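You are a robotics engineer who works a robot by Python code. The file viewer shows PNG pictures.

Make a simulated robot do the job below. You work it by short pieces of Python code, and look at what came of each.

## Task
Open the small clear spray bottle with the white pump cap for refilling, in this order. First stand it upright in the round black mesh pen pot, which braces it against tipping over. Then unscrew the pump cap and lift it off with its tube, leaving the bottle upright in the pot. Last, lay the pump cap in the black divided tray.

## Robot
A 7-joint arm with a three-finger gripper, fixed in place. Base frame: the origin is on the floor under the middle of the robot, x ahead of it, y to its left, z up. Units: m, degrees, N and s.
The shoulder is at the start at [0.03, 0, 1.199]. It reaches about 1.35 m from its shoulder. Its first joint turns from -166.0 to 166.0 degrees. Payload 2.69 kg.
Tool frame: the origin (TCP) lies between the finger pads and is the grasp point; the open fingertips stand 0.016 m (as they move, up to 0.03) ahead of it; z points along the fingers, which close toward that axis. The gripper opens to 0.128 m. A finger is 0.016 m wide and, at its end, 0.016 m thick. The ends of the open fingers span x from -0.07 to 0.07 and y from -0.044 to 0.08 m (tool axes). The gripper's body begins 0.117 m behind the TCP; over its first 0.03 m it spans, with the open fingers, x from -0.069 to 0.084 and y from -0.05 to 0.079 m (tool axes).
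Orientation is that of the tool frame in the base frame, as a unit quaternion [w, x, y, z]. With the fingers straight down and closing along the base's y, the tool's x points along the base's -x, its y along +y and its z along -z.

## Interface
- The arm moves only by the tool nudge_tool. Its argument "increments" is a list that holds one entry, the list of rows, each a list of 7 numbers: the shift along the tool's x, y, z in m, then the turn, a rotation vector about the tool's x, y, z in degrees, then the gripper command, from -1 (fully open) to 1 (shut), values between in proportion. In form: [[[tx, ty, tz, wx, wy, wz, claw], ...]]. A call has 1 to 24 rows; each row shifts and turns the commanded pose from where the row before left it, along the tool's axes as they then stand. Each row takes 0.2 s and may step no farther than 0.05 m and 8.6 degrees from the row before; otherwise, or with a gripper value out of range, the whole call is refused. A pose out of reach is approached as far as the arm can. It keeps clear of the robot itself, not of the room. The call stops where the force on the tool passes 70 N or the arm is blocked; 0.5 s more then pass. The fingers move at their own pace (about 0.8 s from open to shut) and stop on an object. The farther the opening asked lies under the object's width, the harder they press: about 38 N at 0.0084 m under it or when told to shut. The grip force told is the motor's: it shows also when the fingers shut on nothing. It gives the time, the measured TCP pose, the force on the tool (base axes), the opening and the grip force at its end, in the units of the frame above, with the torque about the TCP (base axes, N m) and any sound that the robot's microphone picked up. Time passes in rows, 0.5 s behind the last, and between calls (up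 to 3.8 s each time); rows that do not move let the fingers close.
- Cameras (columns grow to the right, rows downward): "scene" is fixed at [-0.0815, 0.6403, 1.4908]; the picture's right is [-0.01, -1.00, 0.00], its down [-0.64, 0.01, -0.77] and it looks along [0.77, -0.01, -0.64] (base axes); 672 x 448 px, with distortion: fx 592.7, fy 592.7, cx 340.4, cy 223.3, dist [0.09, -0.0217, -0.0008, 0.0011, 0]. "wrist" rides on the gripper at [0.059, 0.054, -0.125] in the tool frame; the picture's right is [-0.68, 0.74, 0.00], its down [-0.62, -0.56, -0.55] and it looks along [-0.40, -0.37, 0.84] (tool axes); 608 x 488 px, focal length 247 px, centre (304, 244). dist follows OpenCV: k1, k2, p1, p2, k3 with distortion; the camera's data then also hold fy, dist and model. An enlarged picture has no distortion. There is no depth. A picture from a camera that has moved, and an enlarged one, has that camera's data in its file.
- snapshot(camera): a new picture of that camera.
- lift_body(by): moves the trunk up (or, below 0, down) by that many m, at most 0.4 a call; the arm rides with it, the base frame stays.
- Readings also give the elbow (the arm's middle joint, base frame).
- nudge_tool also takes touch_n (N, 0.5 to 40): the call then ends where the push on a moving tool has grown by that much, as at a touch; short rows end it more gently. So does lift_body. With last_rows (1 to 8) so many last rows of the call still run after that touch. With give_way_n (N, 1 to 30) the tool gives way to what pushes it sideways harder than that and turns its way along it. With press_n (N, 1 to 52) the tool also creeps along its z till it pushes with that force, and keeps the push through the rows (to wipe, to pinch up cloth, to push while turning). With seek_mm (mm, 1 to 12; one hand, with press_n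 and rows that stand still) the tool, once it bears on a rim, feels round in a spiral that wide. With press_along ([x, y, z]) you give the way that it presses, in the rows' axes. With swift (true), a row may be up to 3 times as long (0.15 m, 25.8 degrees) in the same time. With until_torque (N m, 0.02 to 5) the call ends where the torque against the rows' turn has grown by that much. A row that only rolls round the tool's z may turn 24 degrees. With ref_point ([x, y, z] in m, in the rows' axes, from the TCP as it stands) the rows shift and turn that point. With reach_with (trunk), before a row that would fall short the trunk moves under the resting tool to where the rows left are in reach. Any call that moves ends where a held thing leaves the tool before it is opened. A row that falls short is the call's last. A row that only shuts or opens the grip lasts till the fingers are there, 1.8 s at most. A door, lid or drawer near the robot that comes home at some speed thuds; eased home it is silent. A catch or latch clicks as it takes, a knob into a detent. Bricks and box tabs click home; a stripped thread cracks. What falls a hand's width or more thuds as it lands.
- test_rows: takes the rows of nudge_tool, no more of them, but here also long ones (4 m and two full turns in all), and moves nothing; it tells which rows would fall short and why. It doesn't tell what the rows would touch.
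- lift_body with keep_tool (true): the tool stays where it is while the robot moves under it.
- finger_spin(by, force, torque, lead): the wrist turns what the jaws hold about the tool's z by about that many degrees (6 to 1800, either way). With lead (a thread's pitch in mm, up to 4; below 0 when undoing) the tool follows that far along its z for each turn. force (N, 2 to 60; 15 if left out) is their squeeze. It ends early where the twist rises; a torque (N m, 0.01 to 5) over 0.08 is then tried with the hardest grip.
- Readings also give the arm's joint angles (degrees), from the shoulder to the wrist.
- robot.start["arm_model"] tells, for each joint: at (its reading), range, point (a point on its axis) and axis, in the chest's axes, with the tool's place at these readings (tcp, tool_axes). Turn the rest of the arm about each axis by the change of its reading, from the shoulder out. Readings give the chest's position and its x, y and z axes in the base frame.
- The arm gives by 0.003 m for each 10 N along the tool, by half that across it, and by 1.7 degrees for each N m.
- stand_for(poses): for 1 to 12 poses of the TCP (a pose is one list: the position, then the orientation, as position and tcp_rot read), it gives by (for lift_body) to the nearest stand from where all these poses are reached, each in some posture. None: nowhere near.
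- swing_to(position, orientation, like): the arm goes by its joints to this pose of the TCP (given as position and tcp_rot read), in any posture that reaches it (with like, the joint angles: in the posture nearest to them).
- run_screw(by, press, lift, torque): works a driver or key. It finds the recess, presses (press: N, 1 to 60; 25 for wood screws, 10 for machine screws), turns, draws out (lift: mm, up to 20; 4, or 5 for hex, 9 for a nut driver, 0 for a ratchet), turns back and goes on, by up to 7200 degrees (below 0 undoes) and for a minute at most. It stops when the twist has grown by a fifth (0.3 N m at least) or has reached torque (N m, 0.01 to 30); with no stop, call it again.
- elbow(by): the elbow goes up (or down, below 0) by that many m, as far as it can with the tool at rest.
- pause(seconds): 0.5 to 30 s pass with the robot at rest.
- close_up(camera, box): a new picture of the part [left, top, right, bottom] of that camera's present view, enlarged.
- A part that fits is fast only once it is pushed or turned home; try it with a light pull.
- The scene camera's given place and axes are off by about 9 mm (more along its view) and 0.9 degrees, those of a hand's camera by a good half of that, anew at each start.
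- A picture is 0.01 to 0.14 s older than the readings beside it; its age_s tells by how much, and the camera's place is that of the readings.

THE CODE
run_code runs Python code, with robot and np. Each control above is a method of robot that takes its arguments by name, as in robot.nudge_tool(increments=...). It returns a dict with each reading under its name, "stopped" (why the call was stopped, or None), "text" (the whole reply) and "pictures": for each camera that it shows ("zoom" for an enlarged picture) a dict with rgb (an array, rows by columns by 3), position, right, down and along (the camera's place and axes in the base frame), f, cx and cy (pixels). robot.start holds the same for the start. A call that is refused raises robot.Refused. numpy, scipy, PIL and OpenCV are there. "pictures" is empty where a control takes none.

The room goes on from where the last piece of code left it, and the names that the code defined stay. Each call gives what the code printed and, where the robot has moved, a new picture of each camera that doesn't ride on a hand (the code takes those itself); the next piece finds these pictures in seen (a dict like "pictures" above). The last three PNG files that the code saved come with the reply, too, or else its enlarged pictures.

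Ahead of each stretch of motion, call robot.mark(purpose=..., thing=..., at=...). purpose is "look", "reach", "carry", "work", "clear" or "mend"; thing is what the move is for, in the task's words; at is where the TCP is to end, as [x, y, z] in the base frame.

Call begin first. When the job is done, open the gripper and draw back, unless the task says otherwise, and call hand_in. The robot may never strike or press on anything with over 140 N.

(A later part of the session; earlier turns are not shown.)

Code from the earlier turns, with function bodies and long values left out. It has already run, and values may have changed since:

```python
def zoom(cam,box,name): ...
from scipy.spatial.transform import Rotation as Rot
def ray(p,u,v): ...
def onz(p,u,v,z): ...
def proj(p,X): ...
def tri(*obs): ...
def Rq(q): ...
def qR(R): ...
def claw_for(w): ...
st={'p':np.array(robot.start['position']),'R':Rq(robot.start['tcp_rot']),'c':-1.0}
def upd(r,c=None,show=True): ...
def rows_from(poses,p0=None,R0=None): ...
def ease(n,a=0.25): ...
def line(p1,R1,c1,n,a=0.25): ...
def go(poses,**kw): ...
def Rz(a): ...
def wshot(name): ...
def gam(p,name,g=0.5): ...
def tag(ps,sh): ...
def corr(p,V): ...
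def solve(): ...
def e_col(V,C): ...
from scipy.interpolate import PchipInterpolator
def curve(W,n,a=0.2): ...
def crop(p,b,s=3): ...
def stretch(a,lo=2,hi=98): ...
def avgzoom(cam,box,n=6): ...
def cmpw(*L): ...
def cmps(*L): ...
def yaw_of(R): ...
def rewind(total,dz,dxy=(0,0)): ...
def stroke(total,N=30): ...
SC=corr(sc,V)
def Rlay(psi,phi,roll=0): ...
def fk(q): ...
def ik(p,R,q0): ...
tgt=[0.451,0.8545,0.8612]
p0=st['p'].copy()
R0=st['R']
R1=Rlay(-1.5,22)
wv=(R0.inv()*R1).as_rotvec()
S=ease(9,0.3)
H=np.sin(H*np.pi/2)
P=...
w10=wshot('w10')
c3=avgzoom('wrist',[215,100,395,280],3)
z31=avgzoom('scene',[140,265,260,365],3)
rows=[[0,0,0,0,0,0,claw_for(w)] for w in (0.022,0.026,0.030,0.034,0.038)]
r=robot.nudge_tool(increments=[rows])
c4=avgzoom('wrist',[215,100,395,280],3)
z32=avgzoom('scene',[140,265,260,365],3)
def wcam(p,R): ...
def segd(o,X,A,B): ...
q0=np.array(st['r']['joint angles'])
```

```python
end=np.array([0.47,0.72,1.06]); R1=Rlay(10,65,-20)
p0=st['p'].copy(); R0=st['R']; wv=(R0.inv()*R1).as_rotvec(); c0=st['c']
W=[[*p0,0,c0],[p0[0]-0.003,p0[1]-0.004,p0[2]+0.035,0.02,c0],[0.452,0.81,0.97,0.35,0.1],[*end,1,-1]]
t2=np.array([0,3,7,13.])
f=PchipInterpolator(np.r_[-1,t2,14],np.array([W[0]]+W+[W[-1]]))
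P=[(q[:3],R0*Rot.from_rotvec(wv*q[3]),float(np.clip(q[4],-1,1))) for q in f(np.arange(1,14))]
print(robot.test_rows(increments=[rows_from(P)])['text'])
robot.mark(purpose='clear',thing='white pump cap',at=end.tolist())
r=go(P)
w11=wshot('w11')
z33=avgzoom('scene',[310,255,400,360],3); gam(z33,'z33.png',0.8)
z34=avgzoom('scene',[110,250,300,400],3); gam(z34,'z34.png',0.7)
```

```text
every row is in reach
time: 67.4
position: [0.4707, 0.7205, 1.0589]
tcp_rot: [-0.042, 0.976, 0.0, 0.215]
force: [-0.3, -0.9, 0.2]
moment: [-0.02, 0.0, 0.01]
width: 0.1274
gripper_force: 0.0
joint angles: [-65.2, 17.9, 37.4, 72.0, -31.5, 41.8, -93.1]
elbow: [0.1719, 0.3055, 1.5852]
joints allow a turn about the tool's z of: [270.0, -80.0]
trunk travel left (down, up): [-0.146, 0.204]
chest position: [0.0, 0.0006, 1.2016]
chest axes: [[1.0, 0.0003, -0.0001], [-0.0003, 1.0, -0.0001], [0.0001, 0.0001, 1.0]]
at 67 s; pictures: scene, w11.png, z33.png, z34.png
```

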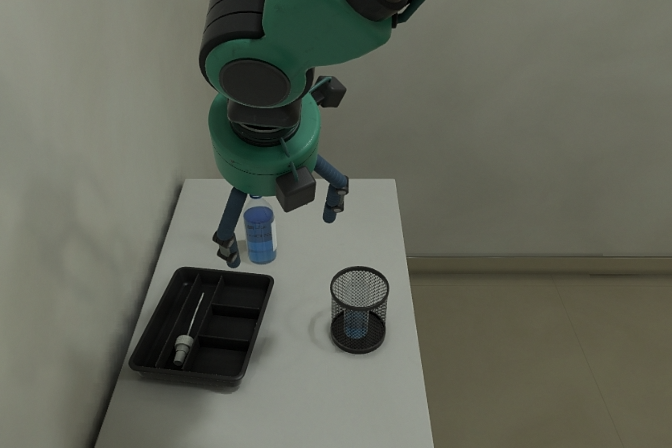

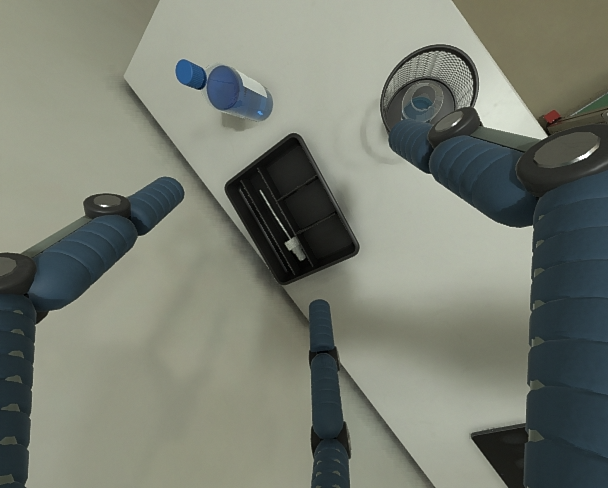

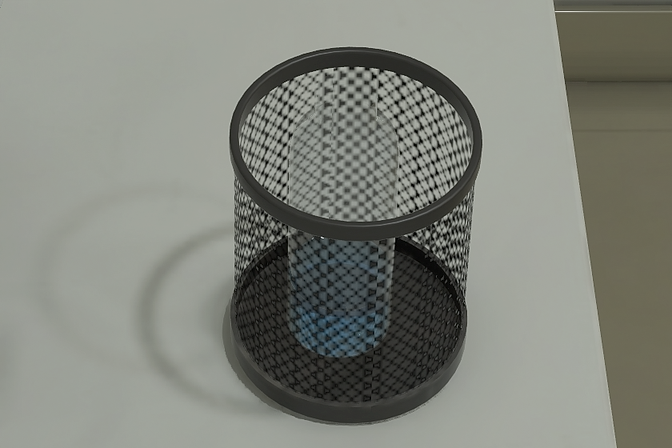

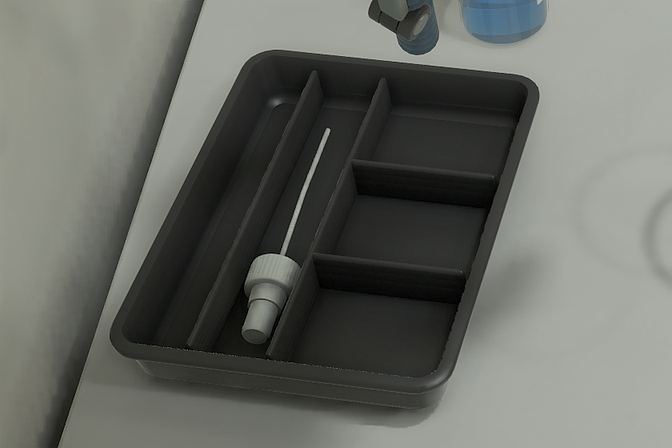

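Request:
hand_in()

```text
Handed in.
```

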